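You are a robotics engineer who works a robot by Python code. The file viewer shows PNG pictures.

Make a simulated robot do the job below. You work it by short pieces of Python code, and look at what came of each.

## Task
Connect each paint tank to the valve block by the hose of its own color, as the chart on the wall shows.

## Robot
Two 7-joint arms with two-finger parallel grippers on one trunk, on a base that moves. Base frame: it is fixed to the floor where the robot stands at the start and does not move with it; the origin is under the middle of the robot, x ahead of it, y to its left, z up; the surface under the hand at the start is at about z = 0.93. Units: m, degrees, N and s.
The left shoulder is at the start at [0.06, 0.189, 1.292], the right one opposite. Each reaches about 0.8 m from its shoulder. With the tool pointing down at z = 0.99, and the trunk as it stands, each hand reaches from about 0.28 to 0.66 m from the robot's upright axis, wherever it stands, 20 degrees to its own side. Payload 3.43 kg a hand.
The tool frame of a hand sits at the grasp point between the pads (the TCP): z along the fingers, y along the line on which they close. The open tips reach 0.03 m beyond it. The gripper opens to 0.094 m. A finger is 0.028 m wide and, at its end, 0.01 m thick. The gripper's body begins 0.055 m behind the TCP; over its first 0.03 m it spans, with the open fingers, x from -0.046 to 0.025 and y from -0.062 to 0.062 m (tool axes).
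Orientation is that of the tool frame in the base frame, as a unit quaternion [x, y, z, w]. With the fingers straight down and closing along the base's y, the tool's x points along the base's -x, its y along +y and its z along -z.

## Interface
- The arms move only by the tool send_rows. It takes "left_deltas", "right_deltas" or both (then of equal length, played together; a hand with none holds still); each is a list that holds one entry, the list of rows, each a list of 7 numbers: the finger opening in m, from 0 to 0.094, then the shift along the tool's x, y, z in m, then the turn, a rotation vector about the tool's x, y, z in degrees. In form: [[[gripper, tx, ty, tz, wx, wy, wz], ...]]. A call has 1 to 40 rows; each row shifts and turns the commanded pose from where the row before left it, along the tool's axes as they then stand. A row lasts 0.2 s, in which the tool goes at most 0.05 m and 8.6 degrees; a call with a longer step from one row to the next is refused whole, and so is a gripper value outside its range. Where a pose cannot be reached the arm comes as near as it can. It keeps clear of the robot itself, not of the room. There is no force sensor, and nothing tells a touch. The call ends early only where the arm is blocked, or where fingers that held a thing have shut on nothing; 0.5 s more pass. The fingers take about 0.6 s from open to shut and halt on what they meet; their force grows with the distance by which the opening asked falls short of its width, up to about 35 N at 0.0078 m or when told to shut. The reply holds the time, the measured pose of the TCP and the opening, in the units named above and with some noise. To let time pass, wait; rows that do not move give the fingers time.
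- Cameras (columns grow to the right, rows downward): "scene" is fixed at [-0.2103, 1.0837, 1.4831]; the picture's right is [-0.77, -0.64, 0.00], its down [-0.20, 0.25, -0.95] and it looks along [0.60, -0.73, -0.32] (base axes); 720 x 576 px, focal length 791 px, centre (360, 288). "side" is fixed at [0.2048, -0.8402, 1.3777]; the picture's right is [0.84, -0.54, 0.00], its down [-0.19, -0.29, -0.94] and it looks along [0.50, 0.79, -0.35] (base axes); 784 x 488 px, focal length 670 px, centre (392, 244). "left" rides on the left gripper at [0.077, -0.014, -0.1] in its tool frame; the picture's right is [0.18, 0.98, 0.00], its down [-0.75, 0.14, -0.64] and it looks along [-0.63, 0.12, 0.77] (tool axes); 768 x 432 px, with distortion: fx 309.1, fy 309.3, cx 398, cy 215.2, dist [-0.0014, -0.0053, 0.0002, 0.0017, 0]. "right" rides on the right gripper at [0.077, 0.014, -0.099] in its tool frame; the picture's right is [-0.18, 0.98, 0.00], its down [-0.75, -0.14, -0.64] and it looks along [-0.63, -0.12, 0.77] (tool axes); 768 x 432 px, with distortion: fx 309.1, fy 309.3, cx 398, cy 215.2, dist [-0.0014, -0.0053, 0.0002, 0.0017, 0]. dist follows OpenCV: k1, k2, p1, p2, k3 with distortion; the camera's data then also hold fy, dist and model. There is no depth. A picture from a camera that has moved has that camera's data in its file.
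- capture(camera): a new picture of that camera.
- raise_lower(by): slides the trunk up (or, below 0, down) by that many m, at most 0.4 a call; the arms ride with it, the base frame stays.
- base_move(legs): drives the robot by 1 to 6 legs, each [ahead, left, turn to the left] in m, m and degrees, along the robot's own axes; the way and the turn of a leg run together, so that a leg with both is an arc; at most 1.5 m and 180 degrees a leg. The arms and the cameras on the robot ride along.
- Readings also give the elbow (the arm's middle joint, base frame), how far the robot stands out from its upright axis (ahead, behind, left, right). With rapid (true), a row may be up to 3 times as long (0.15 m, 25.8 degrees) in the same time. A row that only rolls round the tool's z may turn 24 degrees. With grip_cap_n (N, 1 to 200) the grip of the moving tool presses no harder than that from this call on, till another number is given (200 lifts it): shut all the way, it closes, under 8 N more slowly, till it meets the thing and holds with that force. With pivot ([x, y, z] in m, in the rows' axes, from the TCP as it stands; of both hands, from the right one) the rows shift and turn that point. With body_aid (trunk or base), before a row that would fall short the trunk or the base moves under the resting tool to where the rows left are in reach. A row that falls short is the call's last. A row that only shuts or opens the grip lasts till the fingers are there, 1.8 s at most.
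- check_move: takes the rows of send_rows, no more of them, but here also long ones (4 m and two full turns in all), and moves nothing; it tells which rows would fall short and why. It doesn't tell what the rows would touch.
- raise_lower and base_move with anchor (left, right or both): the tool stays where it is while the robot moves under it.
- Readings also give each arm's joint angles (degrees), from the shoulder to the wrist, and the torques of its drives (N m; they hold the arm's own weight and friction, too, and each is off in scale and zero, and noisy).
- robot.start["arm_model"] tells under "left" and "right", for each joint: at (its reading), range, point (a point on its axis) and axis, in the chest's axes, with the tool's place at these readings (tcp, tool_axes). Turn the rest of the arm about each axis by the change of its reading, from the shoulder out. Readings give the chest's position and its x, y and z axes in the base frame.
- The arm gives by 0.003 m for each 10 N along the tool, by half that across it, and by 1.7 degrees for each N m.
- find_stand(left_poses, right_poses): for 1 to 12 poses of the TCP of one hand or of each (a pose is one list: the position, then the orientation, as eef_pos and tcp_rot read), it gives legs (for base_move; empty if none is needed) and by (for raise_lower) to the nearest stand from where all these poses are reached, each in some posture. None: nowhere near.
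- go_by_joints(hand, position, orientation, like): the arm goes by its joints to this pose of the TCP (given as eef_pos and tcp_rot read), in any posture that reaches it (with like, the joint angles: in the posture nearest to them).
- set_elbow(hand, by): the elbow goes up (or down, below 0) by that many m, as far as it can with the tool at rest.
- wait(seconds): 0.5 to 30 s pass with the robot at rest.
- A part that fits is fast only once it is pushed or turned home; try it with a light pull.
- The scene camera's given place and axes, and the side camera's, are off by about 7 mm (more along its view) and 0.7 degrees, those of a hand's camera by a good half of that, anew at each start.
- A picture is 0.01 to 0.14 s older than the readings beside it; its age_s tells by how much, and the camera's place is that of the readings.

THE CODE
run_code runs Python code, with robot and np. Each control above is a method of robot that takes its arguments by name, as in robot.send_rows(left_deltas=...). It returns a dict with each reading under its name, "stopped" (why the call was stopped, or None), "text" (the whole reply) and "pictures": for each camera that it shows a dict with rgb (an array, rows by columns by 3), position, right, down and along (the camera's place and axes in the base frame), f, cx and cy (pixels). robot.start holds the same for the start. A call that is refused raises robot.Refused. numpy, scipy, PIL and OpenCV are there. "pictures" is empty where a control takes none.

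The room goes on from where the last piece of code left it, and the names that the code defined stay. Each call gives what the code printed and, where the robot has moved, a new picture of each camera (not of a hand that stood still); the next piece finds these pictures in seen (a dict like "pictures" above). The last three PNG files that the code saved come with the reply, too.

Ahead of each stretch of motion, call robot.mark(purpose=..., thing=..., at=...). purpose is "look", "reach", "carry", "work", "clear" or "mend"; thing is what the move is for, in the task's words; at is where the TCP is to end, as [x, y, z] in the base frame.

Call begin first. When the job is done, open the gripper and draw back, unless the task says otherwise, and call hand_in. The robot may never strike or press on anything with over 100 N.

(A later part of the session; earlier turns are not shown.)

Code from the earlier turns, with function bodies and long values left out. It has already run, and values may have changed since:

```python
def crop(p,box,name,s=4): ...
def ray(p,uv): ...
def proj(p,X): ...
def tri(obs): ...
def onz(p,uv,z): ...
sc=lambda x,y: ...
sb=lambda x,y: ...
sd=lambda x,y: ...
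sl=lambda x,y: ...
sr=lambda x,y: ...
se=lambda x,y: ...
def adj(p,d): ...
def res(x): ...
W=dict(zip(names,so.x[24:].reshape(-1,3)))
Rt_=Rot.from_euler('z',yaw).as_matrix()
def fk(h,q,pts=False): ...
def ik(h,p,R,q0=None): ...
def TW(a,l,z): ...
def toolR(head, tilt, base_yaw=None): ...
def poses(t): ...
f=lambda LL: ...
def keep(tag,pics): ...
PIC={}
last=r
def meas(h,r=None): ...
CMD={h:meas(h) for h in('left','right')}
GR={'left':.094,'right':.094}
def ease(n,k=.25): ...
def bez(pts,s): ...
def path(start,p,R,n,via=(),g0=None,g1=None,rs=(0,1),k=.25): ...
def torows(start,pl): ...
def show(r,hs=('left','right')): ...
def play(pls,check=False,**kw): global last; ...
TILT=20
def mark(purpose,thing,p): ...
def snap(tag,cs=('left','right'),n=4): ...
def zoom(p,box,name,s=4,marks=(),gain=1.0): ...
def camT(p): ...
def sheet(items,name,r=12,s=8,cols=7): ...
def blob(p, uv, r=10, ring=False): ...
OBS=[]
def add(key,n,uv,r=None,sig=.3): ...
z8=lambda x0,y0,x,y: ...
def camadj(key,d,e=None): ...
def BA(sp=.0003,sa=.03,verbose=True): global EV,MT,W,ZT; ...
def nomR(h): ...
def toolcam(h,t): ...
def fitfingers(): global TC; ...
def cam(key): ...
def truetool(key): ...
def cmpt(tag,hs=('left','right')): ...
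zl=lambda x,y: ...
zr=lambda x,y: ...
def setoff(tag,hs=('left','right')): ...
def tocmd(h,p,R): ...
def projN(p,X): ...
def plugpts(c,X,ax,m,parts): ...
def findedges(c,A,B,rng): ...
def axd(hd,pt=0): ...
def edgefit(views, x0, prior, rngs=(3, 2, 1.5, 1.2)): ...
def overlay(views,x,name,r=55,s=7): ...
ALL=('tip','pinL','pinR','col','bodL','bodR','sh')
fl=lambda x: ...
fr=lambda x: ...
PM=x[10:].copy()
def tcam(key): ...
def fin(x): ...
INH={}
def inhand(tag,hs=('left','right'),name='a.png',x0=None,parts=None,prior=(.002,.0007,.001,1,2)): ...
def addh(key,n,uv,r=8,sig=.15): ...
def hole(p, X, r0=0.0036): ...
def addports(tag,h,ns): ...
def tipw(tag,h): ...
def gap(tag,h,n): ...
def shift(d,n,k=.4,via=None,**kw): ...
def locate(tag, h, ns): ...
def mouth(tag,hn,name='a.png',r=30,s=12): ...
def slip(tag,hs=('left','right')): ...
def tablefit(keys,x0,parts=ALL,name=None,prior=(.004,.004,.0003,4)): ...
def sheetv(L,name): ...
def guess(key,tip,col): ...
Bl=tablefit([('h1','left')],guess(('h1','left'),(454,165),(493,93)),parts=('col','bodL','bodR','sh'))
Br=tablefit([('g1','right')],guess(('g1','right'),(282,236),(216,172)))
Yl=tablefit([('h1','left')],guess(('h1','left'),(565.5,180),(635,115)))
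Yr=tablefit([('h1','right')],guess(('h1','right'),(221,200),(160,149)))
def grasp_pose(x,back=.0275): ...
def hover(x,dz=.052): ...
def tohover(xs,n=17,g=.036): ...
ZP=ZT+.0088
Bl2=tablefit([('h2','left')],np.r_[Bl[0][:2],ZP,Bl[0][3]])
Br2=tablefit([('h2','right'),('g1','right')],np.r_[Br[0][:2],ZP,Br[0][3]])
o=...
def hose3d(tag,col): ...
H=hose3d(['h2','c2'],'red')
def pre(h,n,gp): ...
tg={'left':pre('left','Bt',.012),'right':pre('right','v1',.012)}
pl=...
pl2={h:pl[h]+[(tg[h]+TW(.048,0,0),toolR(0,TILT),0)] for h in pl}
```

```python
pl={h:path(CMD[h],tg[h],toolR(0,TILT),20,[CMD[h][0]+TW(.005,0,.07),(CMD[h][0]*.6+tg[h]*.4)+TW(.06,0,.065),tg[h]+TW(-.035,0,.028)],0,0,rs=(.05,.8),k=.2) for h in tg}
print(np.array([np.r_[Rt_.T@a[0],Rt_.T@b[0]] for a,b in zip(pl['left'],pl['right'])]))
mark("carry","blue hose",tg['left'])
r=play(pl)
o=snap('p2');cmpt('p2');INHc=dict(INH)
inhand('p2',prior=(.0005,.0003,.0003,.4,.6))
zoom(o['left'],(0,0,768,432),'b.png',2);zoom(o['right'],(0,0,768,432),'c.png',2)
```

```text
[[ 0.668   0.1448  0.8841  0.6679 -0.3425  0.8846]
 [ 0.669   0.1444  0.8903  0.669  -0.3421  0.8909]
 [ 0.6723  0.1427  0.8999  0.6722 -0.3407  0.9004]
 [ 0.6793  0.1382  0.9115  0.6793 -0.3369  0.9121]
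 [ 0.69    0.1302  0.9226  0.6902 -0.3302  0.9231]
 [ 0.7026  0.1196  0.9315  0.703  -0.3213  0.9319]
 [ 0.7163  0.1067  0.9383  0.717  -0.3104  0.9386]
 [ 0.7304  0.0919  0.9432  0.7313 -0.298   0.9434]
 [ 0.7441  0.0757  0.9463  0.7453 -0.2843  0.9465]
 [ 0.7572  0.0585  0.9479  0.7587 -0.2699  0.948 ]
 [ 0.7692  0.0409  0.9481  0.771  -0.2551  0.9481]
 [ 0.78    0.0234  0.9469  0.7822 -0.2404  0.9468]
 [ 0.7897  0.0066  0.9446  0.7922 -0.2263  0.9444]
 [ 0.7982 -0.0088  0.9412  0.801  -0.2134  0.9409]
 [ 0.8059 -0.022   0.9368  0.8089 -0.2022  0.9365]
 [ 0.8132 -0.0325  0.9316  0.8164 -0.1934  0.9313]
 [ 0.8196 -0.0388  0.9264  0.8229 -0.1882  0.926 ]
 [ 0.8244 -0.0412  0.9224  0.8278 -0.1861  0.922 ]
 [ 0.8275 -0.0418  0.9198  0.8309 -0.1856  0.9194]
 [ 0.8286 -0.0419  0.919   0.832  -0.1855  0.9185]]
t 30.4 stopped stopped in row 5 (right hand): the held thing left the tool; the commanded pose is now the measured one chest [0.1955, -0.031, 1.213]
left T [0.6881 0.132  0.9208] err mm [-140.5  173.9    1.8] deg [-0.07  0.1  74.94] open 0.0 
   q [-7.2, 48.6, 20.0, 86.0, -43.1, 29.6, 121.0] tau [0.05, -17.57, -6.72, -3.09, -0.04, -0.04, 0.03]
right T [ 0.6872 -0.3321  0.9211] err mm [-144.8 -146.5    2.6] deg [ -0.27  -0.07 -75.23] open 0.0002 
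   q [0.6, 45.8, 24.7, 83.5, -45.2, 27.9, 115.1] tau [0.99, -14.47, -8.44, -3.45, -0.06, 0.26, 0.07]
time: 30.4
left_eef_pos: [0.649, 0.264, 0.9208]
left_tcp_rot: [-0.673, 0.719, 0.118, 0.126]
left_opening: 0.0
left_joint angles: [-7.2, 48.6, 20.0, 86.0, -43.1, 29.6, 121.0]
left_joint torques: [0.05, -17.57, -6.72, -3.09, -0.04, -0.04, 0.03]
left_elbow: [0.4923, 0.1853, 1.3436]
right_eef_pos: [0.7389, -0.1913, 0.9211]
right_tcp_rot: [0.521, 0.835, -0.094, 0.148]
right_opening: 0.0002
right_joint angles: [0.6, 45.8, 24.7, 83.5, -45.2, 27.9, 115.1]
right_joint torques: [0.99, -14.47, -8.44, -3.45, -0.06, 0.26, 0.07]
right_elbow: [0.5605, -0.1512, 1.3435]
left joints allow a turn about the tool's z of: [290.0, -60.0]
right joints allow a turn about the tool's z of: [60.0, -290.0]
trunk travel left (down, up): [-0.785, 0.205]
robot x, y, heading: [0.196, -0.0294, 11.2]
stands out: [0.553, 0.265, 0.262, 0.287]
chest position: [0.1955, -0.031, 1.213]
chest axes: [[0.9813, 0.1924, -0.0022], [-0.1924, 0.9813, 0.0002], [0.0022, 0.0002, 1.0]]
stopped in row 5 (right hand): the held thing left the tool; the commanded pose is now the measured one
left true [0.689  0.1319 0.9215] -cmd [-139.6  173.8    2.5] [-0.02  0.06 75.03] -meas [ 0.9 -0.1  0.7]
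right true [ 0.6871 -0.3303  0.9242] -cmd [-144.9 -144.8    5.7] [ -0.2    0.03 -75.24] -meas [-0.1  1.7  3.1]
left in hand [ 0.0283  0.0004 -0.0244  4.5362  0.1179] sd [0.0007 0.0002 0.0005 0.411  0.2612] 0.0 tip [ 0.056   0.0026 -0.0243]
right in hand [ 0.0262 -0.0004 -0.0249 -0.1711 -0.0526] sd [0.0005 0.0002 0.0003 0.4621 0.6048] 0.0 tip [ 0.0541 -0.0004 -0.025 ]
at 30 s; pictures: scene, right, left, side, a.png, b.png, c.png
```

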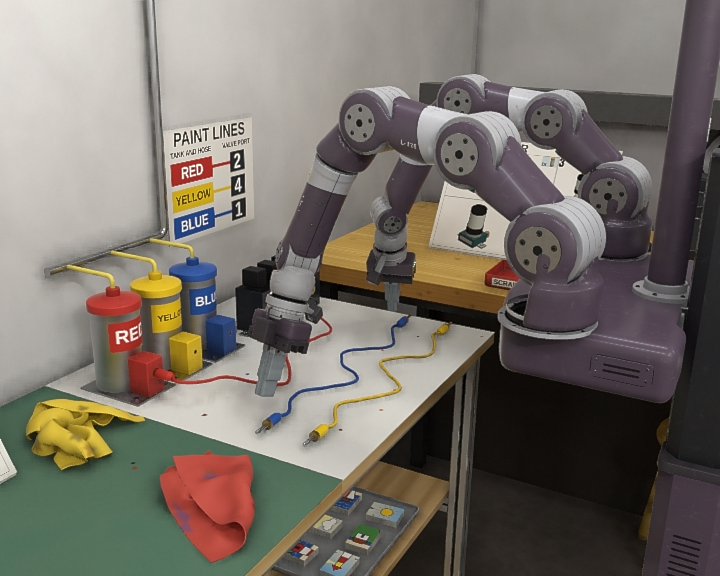

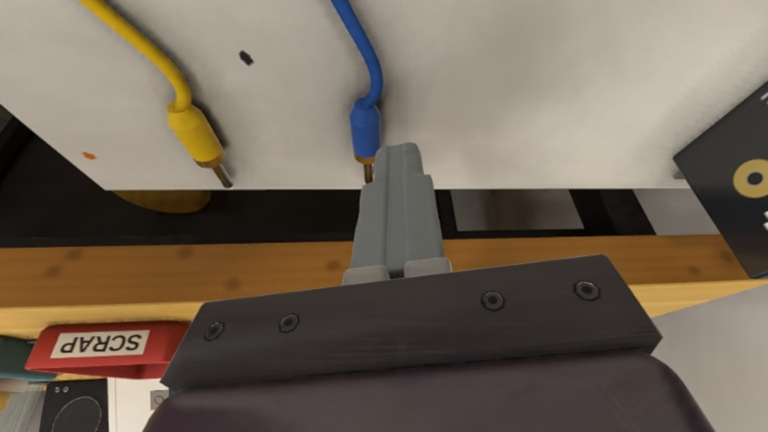

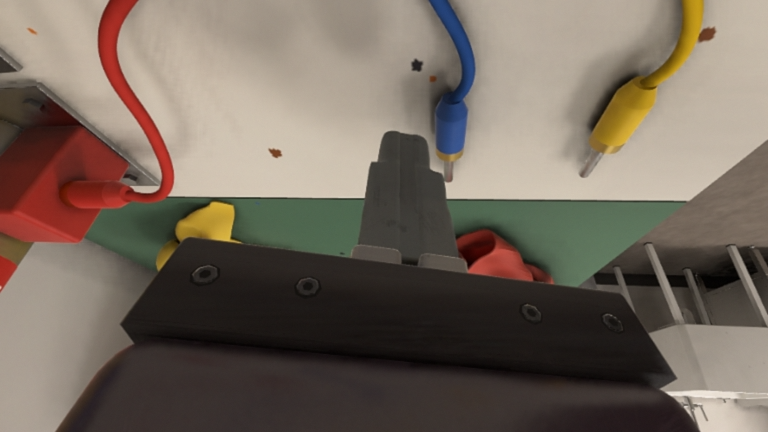

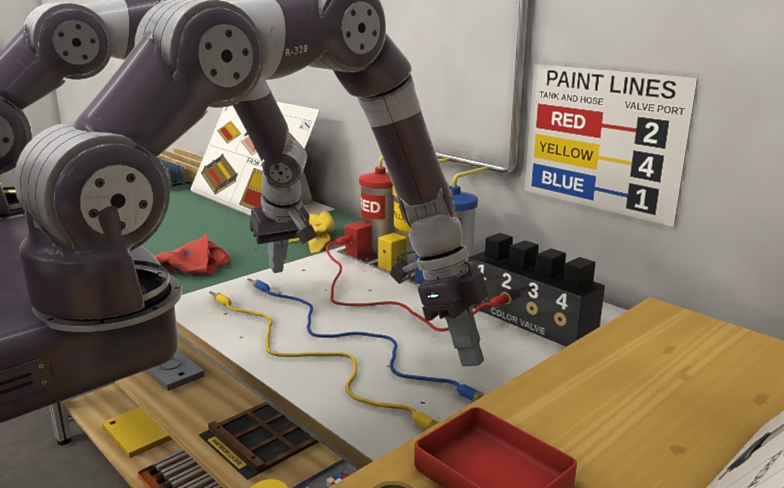

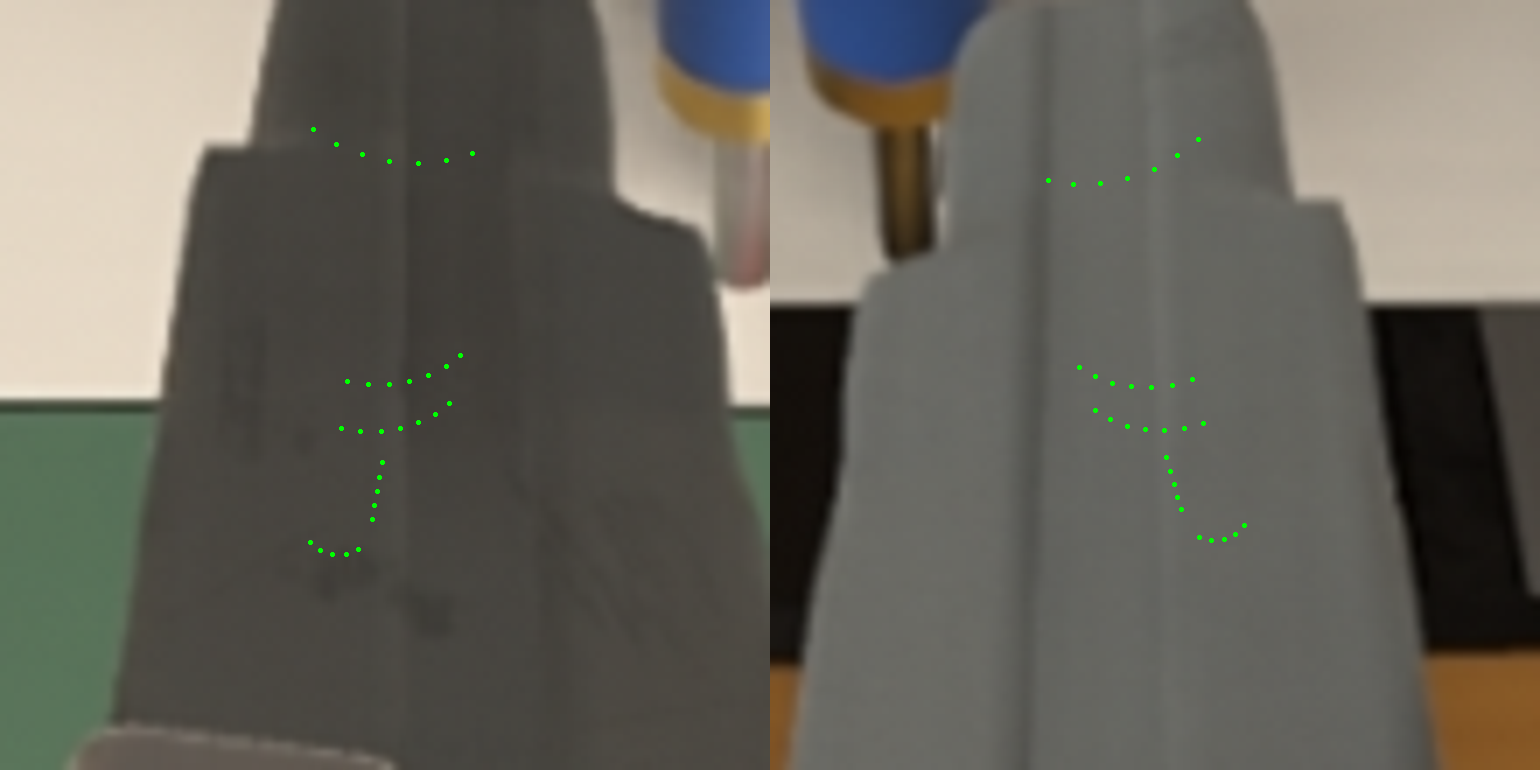

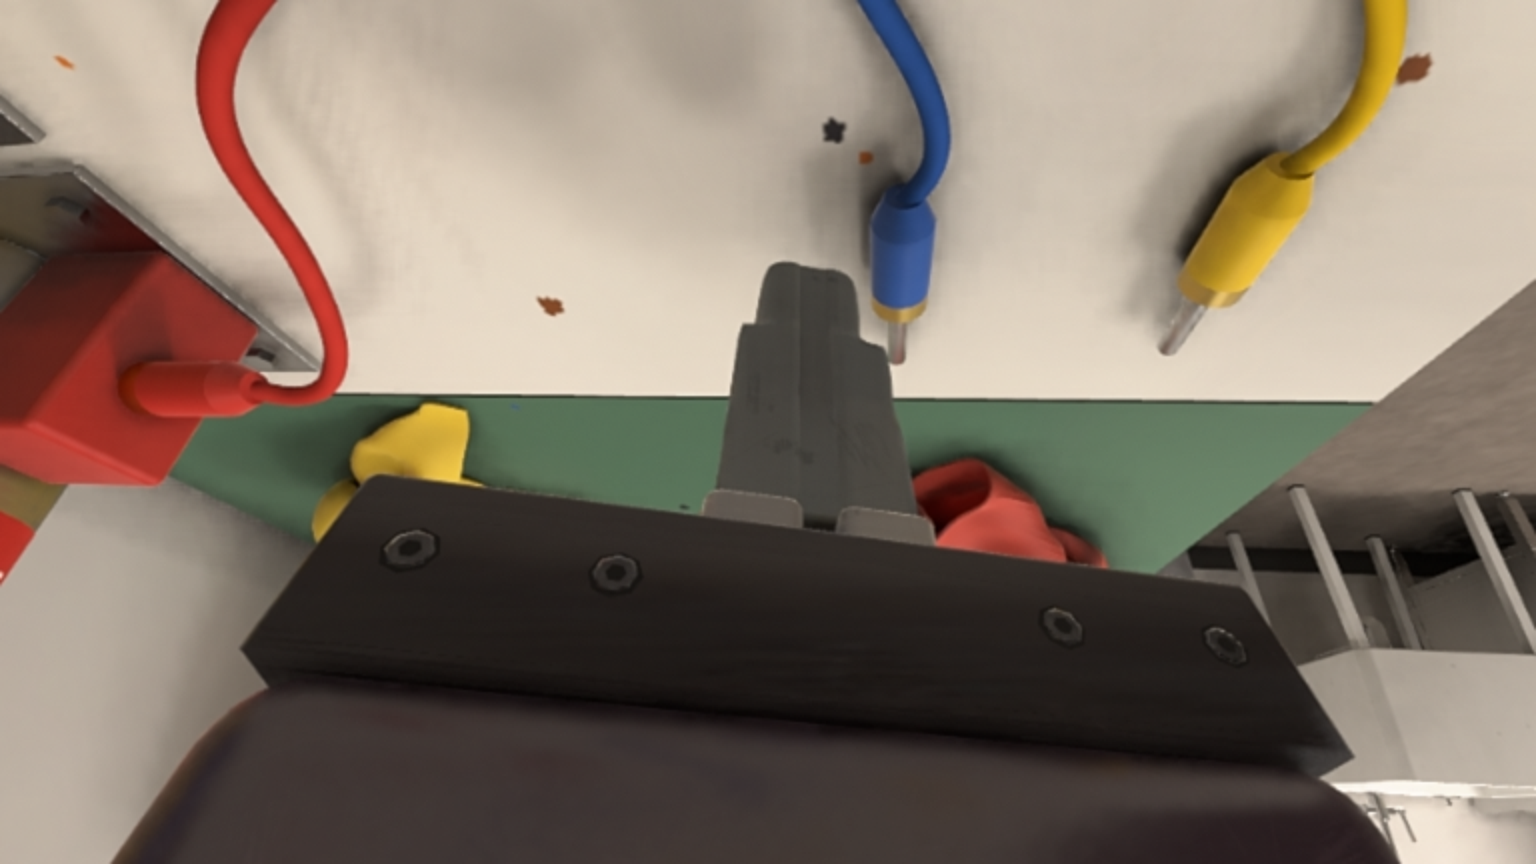

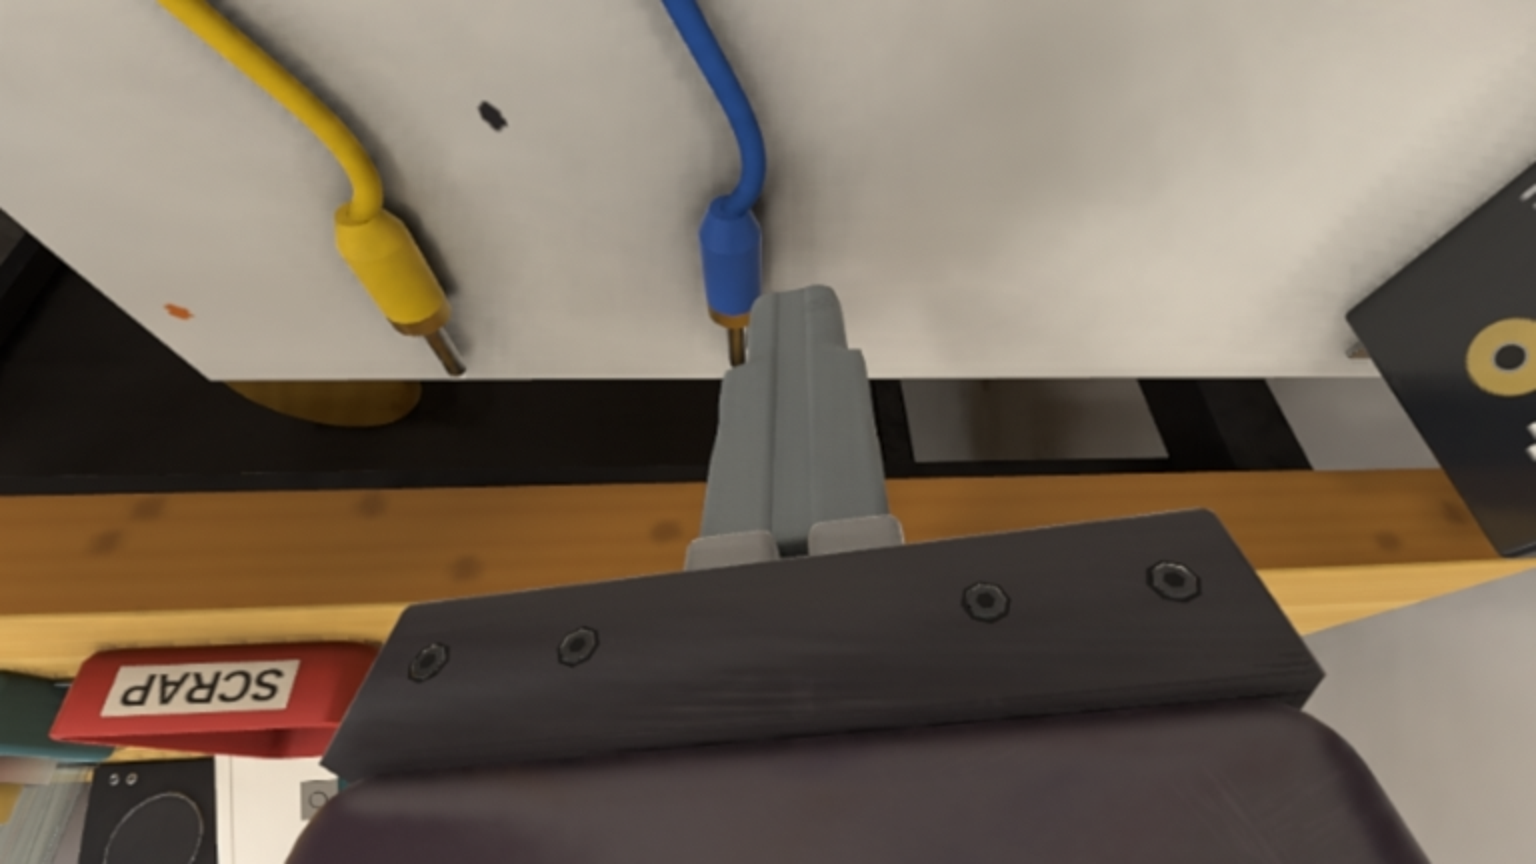

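```python
for h in CMD: CMD[h]=meas(h);PIC[('x2',h)]=PIC.pop(('p2',h))
add(('x2','left'),'s_brown',(275.5,153),11);add(('x2','left'),'s_blk2',(417,65),10);add(('x2','left'),'s_or2',(433,78.7),6)
add(('x2','right'),'s_black',(246,58),11);add(('x2','right'),'s_or3',(89,155.7),9);addports('x2','right',['v4'])
BA(.0008,.05,False);fitfingers();cmpt('x2');ZP=ZT+.0088
Bl3=tablefit([('x2','left')],guess(('x2','left'),(448.5,179),(453,98)))
Br3=tablefit([('x2','right')],guess(('x2','right'),(369,180),(364.5,104)),parts=('col','bodL','bodR','sh','pinL'))
sheetv([Bl3,Br3],'a.png')
```

```text
v4 [754.9382 178.6899] 3.63 0.11
cost 16.40605258222455 nobs 72 table 0.8504573930999711 0.002007900351515832
[ 0.0723 -0.0139 -0.0979  0.0796  0.0125 -0.0994  0.0013] 0.34490978886401535
left implied nominal mount [ 0.0769 -0.0142 -0.0974]
right implied nominal mount [ 0.0769  0.0147 -0.0989]
left true [0.6879 0.1318 0.9219] -cmd [-0.2 -0.2  1.1] [0.06 0.01 0.08] -meas [-0.2 -0.2  1.1]
right true [ 0.6871 -0.331   0.9233] -cmd [-0.1  1.1  2.2] [0.11 0.04 0.  ] -meas [-0.1  1.1  2.2]
[('x2', 'left')] [ 0.6653  0.1729  0.8594 91.3059] 0.05
[('x2', 'right')] [  0.6736  -0.3702   0.859  -87.4824] 0.19
at 30 s; pictures: a.png
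```

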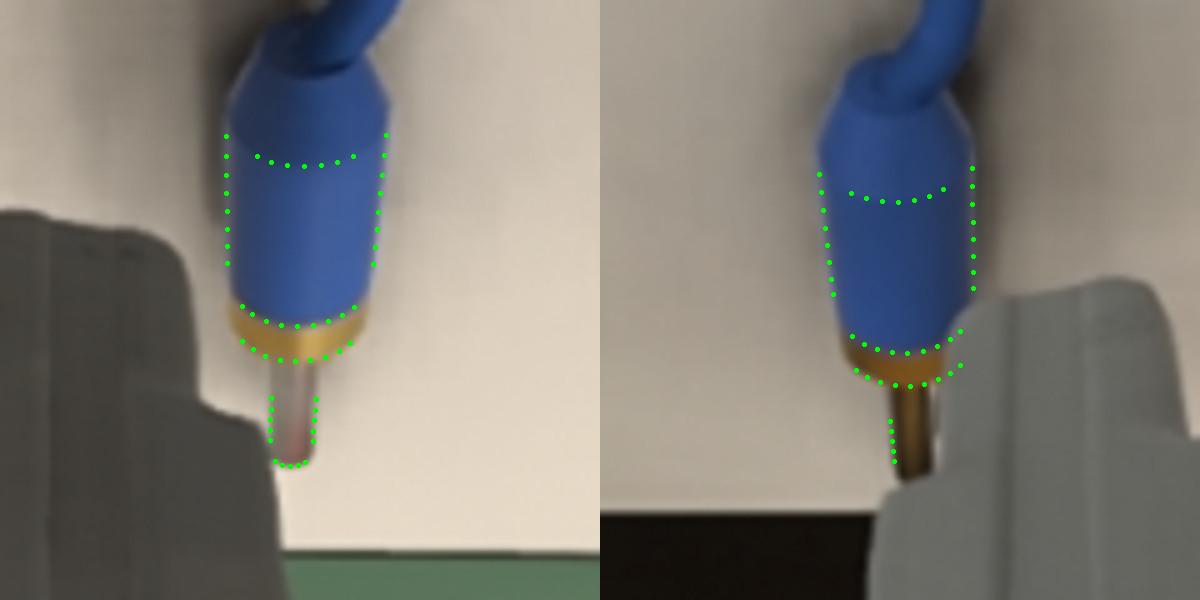

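```python
cp=np.array(last['chest position']);cR=np.array(last['chest axes']).T
for t in(20,17,15):
    for h,n in(('left','Bt'),('right','v1'),('left','Yt'),('right','v4')):
        p=W[n]+TW(-.026+.009,0,.024)
        q,e=ik(h,cR.T@(p-cp),cR.T@toolR(0,t),[0,80,-5,50,0,35,0]);print(t,h,n,np.round(q),round(e,1))
    for h,x_ in(('left',Yl[0]),('right',Yr[0])):
        q,e=ik(h,cR.T@(grasp_pose(x_)[0]-cp),cR.T@toolR(x_[3],t),[0,50,25,85,-45,30,135]);print(t,h,'yellow pick',np.round(q),round(e,1))
```

```text
20 left Bt [-16. 100. -12.  20.  -7.  54.  19.] 1.1
20 right v1 [-7. 86. -7. 42. -4. 39. 10.] 0.0
20 left Yt [-6. 84. -7. 44. -3. 38.  8.] 0.0
20 right v4 [  9.  87.  -8.  41.   5.  40. -12.] 0.0
20 left yellow pick [ -8.  37.  41.  92. -57.  24. 155.] 0.0
20 right yellow pick [  3.  35.  45.  89. -65.  22. 151.] 0.0
17 left Bt [-15.  98. -12.  22.  -6.  54.  18.] 7.9
17 right v1 [ -7.  91. -10.  33.  -3.  48.   9.] 0.0
17 left Yt [-5. 89. -9. 37. -2. 46.  7.] 0.0
17 right v4 [  9.  93. -11.  31.   3.  50. -11.] 0.0
17 left yellow pick [ -7.  37.  40.  93. -55.  21. 151.] 0.0
17 right yellow pick [  5.  35.  43.  91. -62.  19. 146.] 0.0
15 left Bt [-15.  97. -12.  24.  -5.  54.  18.] 12.7
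15 right v1 [ -7.  96. -12.  27.  -2.  54.   8.] 1.8
15 left Yt [ -5.  95. -11.  28.  -2.  54.   6.] 0.0
15 right v4 [  9.  96. -12.  27.   3.  54. -10.] 3.1
15 left yellow pick [ -5.  37.  39.  94. -53.  19. 148.] 0.0
15 right yellow pick [  6.  36.  41.  92. -60.  17. 143.] 0.0
at 30 s; pictures: none, as the robot has not moved
```

```python
for dz in(-.04,-.07):
  for t in(20,18):
    for h,n in(('left','Bt'),('right','v4')):
        p=W[n]+TW(-.026+.009,0,.024)
        q,e=ik(h,cR.T@(p-cp-[0,0,dz]),cR.T@toolR(0,t),[0,80,-5,50,0,35,0]);print(dz,t,h,n,np.round(q),round(e,1))
```

```text
-0.04 20 left Bt [-16.  89. -11.  32.  -7.  51.  20.] 0.0
-0.04 20 right v4 [  9.  81.  -8.  46.   5.  42. -12.] 0.0
-0.04 18 left Bt [-16.  91. -12.  29.  -6.  54.  18.] 3.1
-0.04 18 right v4 [  9.  84.  -9.  41.   4.  47. -11.] 0.0
-0.07 20 left Bt [-16.  85. -11.  36.  -7.  52.  19.] 0.0
-0.07 20 right v4 [  9.  77.  -8.  48.   4.  44. -12.] 0.0
-0.07 18 left Bt [-16.  86. -12.  34.  -6.  54.  18.] 3.5
-0.07 18 right v4 [  9.  80.  -9.  43.   4.  49. -11.] 0.0
at 30 s; pictures: none, as the robot has not moved
```

```python
setoff('x2')
tg={'left':grasp_pose(Bl3[0],.0268),'right':grasp_pose(Br3[0],.0275)}
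mark("mend","blue hose",tg['left'][0])
pl={}
for h in tg:
    p,R=tocmd(h,*tg[h]);p=p-[0,0,.0003]
    pl[h]=path(CMD[h],p,R,8,[p-R[:,2]*.042,p-R[:,2]*.035],.036,.032,rs=(0,.6),k=.3)
print({h:Rt_.T@pl[h][-1][0] for h in pl})
r=play(pl)
o=snap('g3');cmpt('g3');inhand('g3',x0=[.027,0,-.025,0,0.1],parts=ALL,prior=(.002,.002,.0007,1,.3),name='b.png')
for h,ns in(('left',['s_brown','s_blk2','s_or2']),('right',['s_black','s_or3'])):
    for n in ns:
        u=blob(PIC[('g3',h)],proj(cam(('g3',h)),W[n]),{'s_or2':7,'s_or3':9}.get(n,14));print(n,u,proj(cam(('g3',h)),W[n]));OBS.append((('g3',h),n,u,.3))
BA(.0008,.05,False);cmpt('g3')
```

```text
{'left': array([0.6661, 0.1463, 0.883 ]), 'right': array([ 0.6725, -0.3438,  0.8819])}
t 32.4 stopped None chest [0.1953, -0.0311, 1.2131]
left T [0.6651 0.1467 0.8837] err mm [-0.9  0.4  0.7] deg [ 0.07  0.13 -0.1 ] open 0.033 
   q [-5.8, 53.0, 22.7, 82.2, -40.7, 31.2, 133.9] tau [-0.66, -17.32, -5.54, -1.87, -0.02, -0.07, -0.01]
right T [ 0.6717 -0.3425  0.8836] err mm [-0.8  1.3  1.7] deg [ 0.42 -0.03 -0.  ] open 0.0331 
   q [2.0, 50.8, 27.2, 78.7, -44.4, 28.7, 125.7] tau [0.86, -15.05, -7.51, -2.65, -0.16, 0.32, 0.12]
left true [0.6652 0.1452 0.8845] -cmd [-0.9 -1.1  1.5] [ 0.07  0.07 -0.06] -meas [ 0.1 -1.5  0.8]
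right true [ 0.672  -0.3422  0.8832] -cmd [-0.5  1.6  1.2] [0.38 0.03 0.07] -meas [ 0.3  0.3 -0.4]
left in hand [ 0.0271 -0.0005 -0.0247  0.2175  0.0691] sd [0.0005 0.0001 0.0003 0.0989 0.1611] 0.1 tip [ 0.0549 -0.0004 -0.0247]
right in hand [ 0.0268  0.0002 -0.0247 -0.334   0.158 ] sd [0.0006 0.0001 0.0003 0.1015 0.1758] 0.13 tip [ 0.0547  0.     -0.0247]
s_brown [163.7739 145.8399] [162.7732 145.498 ]
s_blk2 [371.499   85.6249] [370.7659  85.4311]
s_or2 [389.2505 106.3408] [387.6652 105.3576]
s_black [255.0568 119.663 ] [255.5936 122.1969]
s_or3 [137.3951 230.4422] [137.4351 231.8486]
cost 20.689217995602313 nobs 77 table 0.8503314452914007 0.0019949677410026636
left true [0.6656 0.1451 0.8843] -cmd [-0.4 -1.1  1.3] [ 0.07  0.07 -0.06] -meas [ 0.5 -1.6  0.6]
right true [ 0.672  -0.3427  0.8839] -cmd [-0.5  1.1  1.9] [0.39 0.03 0.05] -meas [ 0.3 -0.2  0.3]
at 32 s; pictures: scene, right, left, side, b.png
```

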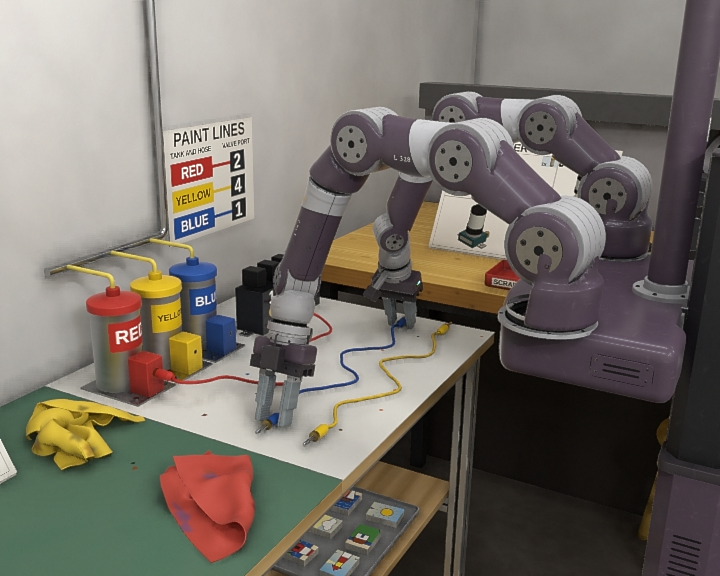

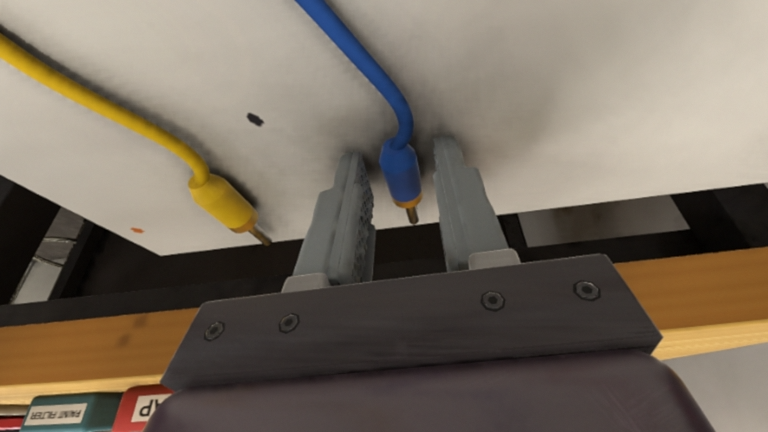

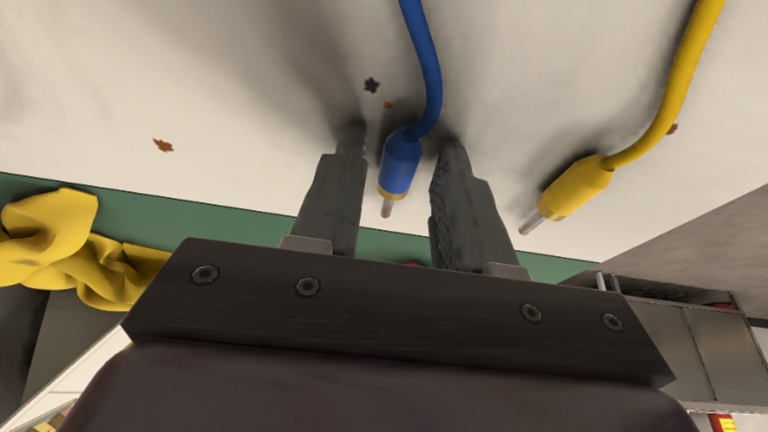

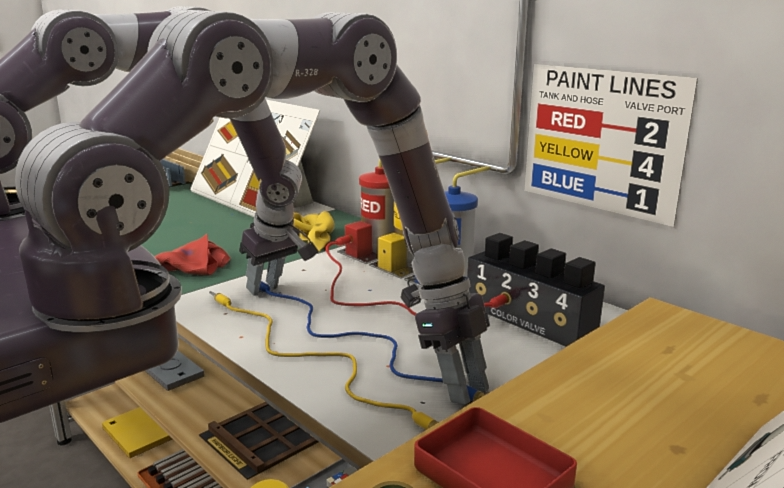

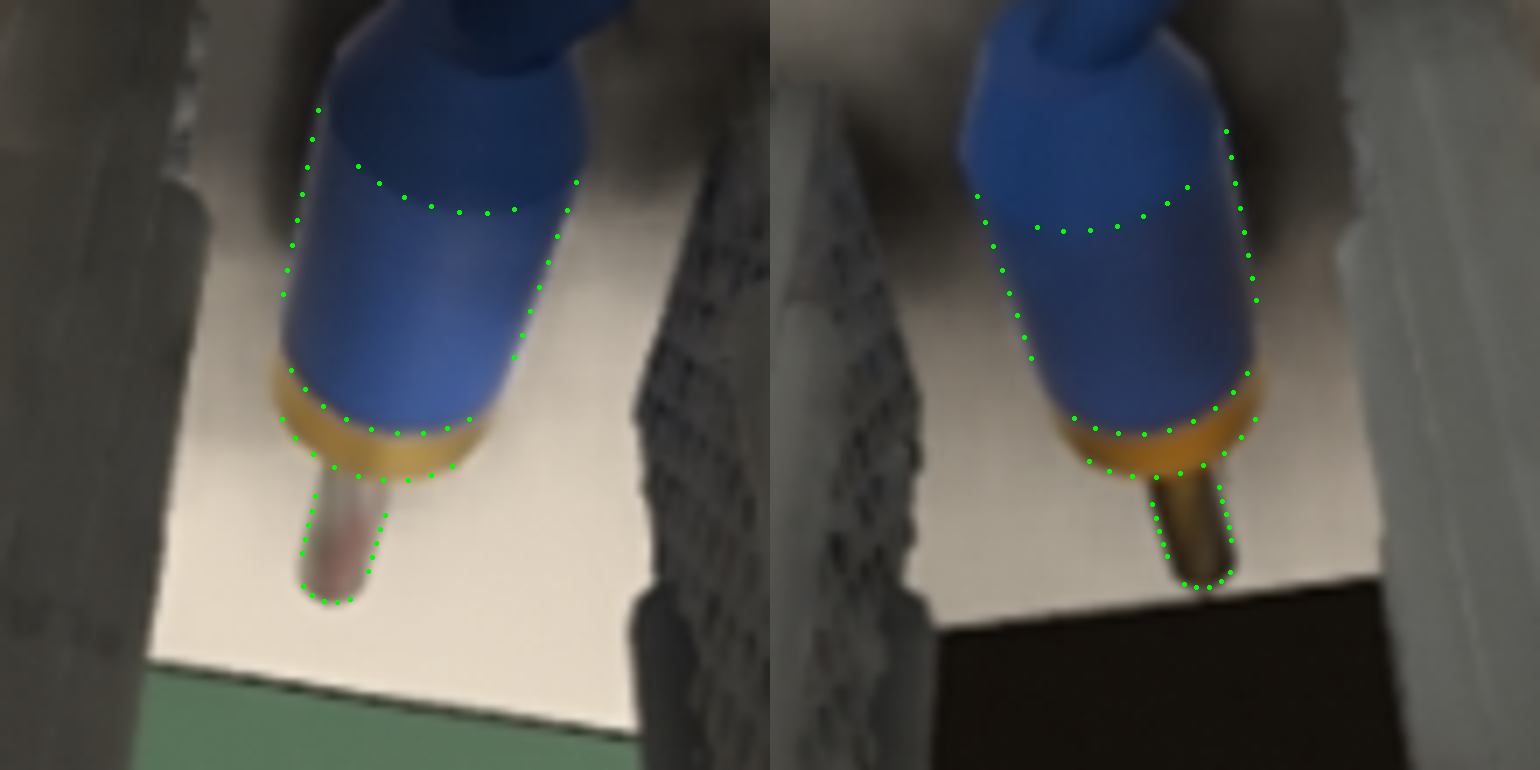

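```python
r=play({h:[(*CMD[h],0.)] for h in CMD})
o=snap('c3');inhand('c3',prior=(.001,.002,.0004,.5,.4),name='b.png')
tg={'left':pre('left','Bt',.012),'right':pre('right','v1',.012)}
mark("carry","blue hose",tg['left'])
r=shift({h:np.array([0,0,.025]) for h in CMD},4)
o=snap('u3');slip('u3');inhand('u3',prior=(.0005,.0003,.0003,.4,.6))
```

```text
t 33.0 stopped None chest [0.1951, -0.031, 1.2131]
left T [0.6651 0.1469 0.8837] err mm [-1.   0.6  0.7] deg [-0.04 -0.11 -0.07] open 0.0157 
   q [-5.8, 52.9, 22.7, 82.2, -40.8, 31.2, 134.0] tau [-0.35, -16.94, -5.52, -1.72, 0.0, 0.14, -0.02]
right T [ 0.6716 -0.3427  0.8836] err mm [-1.   1.1  1.7] deg [ 0.59  0.12 -0.03] open 0.0157 
   q [2.1, 51.0, 27.1, 78.7, -44.1, 28.8, 125.3] tau [0.19, -14.4, -8.06, -3.48, -0.12, -0.05, 0.07]
left in hand [ 0.0273  0.0003 -0.0247  0.5342  0.2576] sd [0.0005 0.0001 0.0003 0.177  0.2206] 0.08 tip [ 0.0552  0.0005 -0.0245]
right in hand [ 0.0269 -0.     -0.0247 -0.3495  0.0364] sd [0.0005 0.0001 0.0003 0.1792 0.1773] 0.09 tip [ 0.0548 -0.0002 -0.0247]
t 34.3 stopped None chest [0.1957, -0.0309, 1.213]
left T [0.6667 0.1462 0.9085] err mm [ 0.7 -0.1  0.5] deg [ 0.07  0.13 -0.1 ] open 0.0157 
   q [-5.6, 49.3, 22.0, 84.7, -38.9, 32.7, 131.6] tau [-1.16, -17.98, -6.76, -3.01, 0.03, 0.26, -0.03]
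right T [ 0.672  -0.344   0.9072] err mm [-0.5 -0.2  0.3] deg [ 0.43  0.13 -0.03] open 0.0157 
   q [2.1, 47.1, 26.4, 81.4, -42.2, 30.0, 123.1] tau [1.02, -15.31, -8.33, -2.9, -0.05, 0.31, 0.05]
left slip [-0.01 -0.   -0.    0.01 -0.01] 0.1
right slip [ 0.2  -0.06 -0.    0.01  0.23] 0.22
left in hand [ 0.0274  0.0003 -0.0247  0.6694  0.2565] sd [0.0003 0.0001 0.0002 0.1812 0.2099] 0.1 tip [ 0.0552  0.0006 -0.0246]
right in hand [ 0.0272 -0.0001 -0.0246 -0.5001  0.5388] sd [0.0004 0.0001 0.0002 0.1734 0.2015] 0.17 tip [ 0.055  -0.0004 -0.0244]
at 34 s; pictures: scene, right, left, side, b.png, a.png
```

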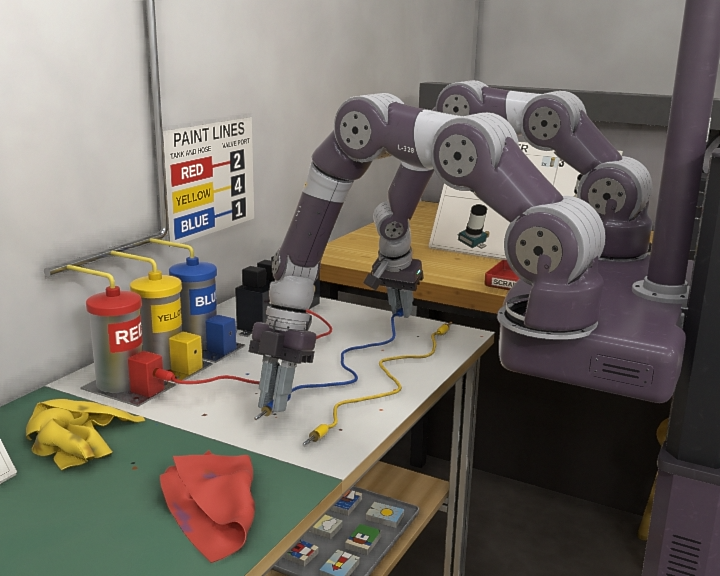

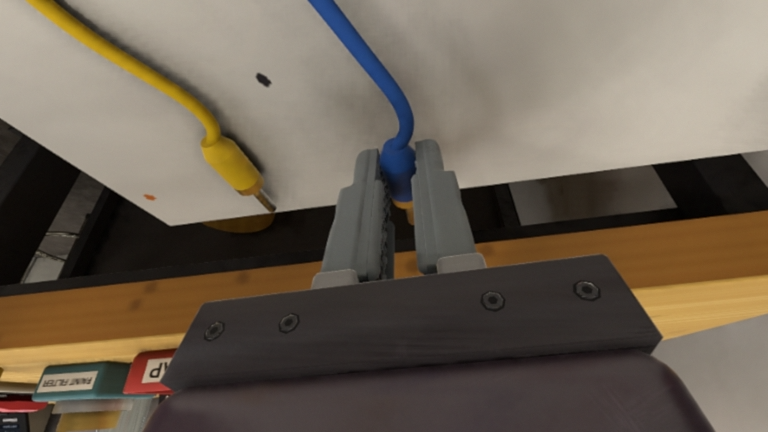

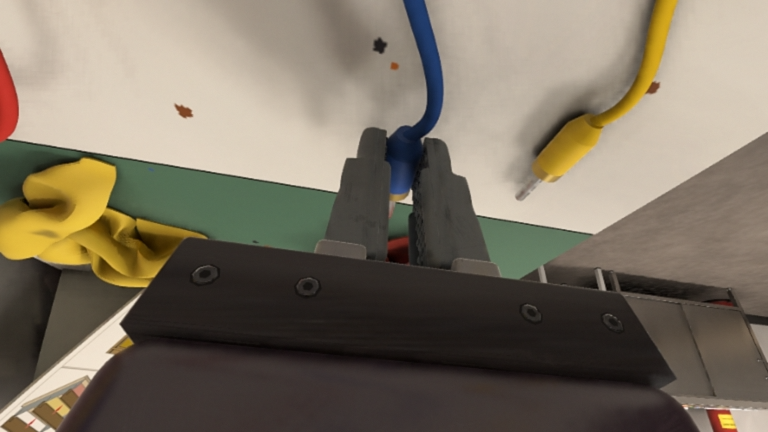

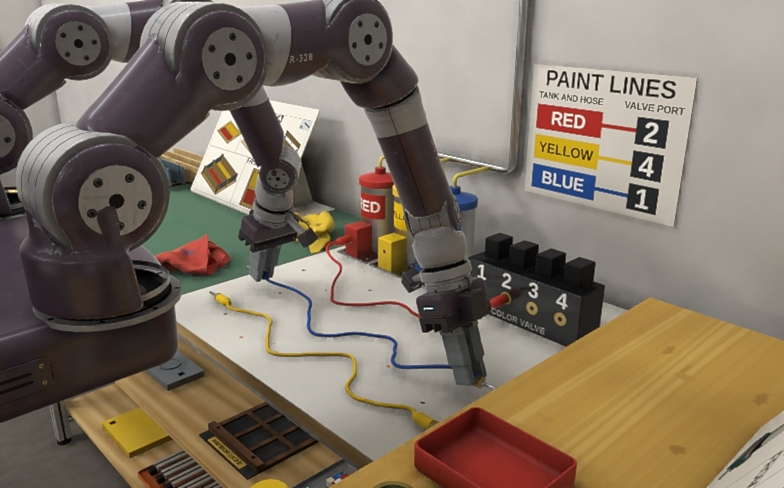

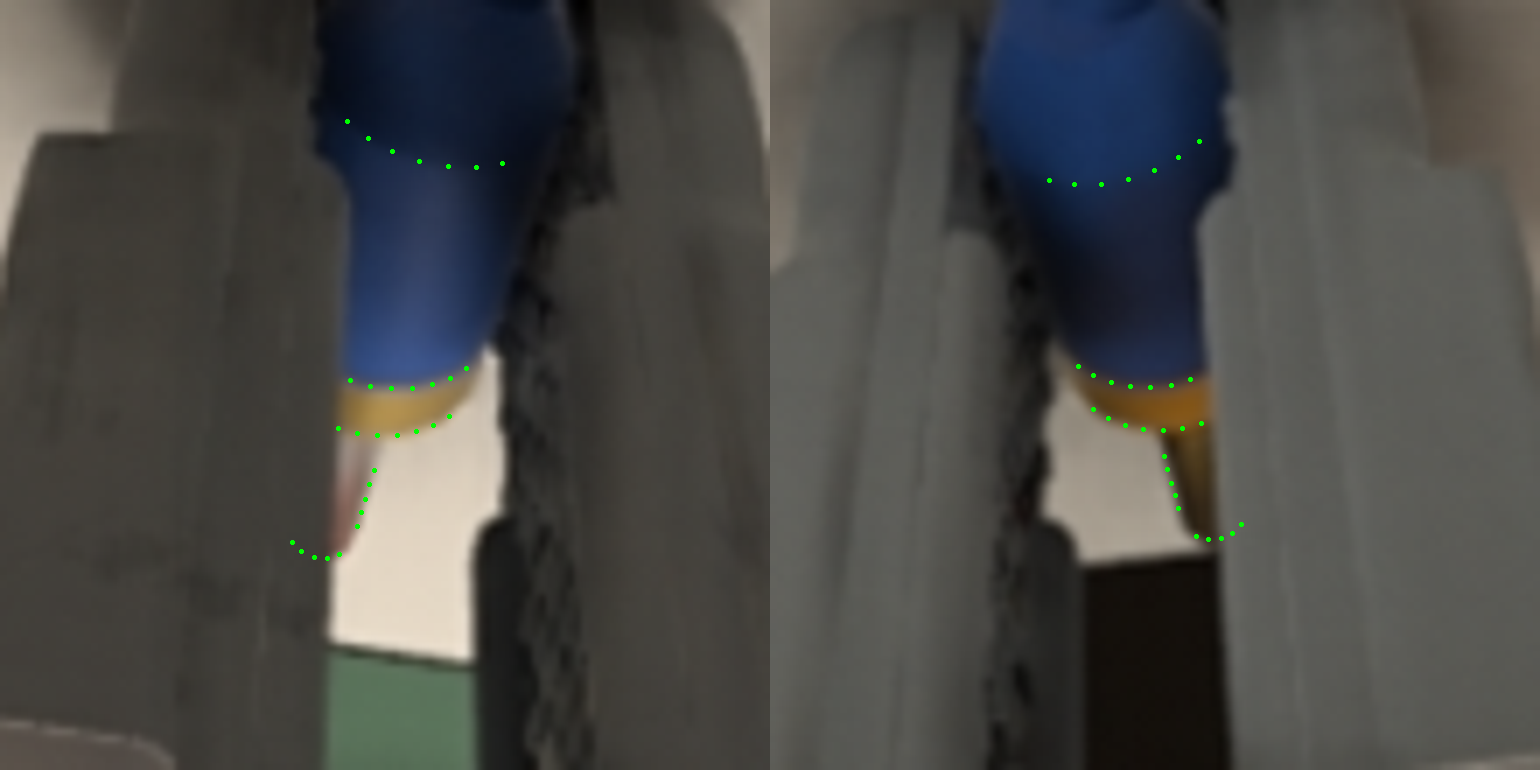

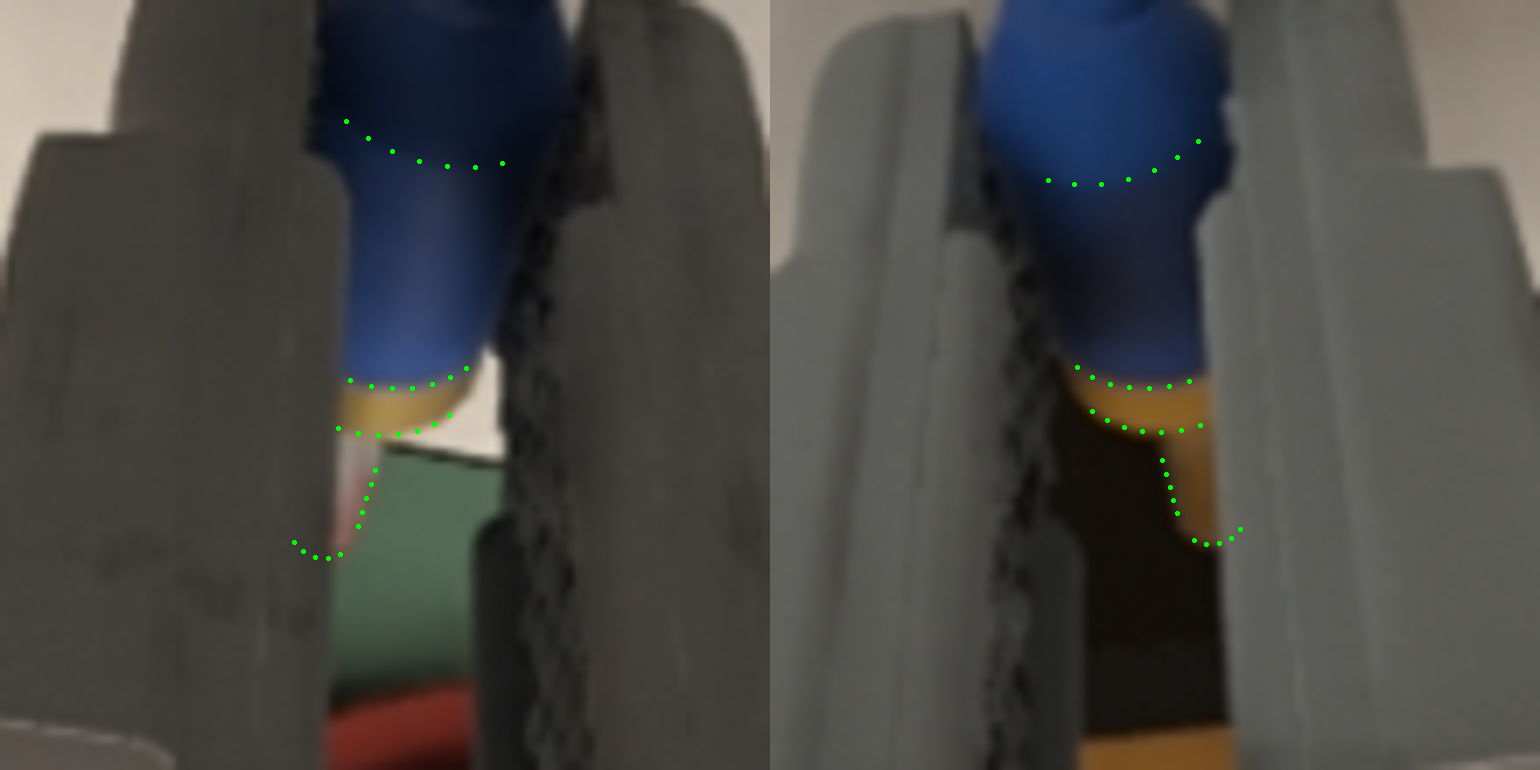

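```python
tg={'left':pre('left','Bt',.008),'right':pre('right','v1',.008)}
hd={'left':-.5,'right':.3}
pl={h:path(CMD[h],tg[h],toolR(hd[h],TILT),20,[CMD[h][0]+TW(.025,0,.04),(CMD[h][0]*.6+tg[h]*.4)+TW(.055,0,.047),tg[h]+TW(-.038,0,.028)],0,0,rs=(0,.8),k=.2) for h in tg}
r=play(pl)
if r['stopped']:
    for h in CMD: CMD[h]=meas(h)
else:
    o=snap('p2');cmpt('p2');INHc=dict(INH);slip('p2')
    zoom(o['left'],(0,0,768,432),'b.png',2);zoom(o['right'],(0,0,768,432),'c.png',2)
```

```text
t 38.7 stopped None chest [0.196, -0.0303, 1.2125]
left T [ 0.8329 -0.0424  0.9178] err mm [-0.  -0.5 -1.3] deg [-0.31  0.01  0.24] open 0.0158 
   q [-17.1, 74.3, -0.4, 57.7, -11.3, 29.4, 25.9] tau [-0.81, -23.11, -8.2, -4.39, -0.02, -0.8, -0.02]
right T [ 0.8358 -0.1841  0.9182] err mm [ 0.7  1.4 -0.3] deg [ 0.1   0.19 -0.14] open 0.0161 
   q [-8.1, 70.3, 1.9, 63.3, -6.1, 24.7, 12.8] tau [0.8, -18.8, -9.75, -4.69, -0.01, -0.41, 0.09]
left true [ 0.8318 -0.0414  0.9197] -cmd [-1.2  0.4  0.6] [-0.16 -0.12  0.15] -meas [-1.1  0.9  1.9]
right true [ 0.8363 -0.1837  0.9194] -cmd [1.2 1.7 0.9] [0.11 0.1  0.04] -meas [0.5 0.3 1.2]
left slip [-0.14 -0.04 -0.   -0.07 -0.01] 0.1
right slip [-0.31  0.03 -0.01  0.   -0.35] 0.09
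at 39 s; pictures: scene, right, left, side, b.png, c.png
```

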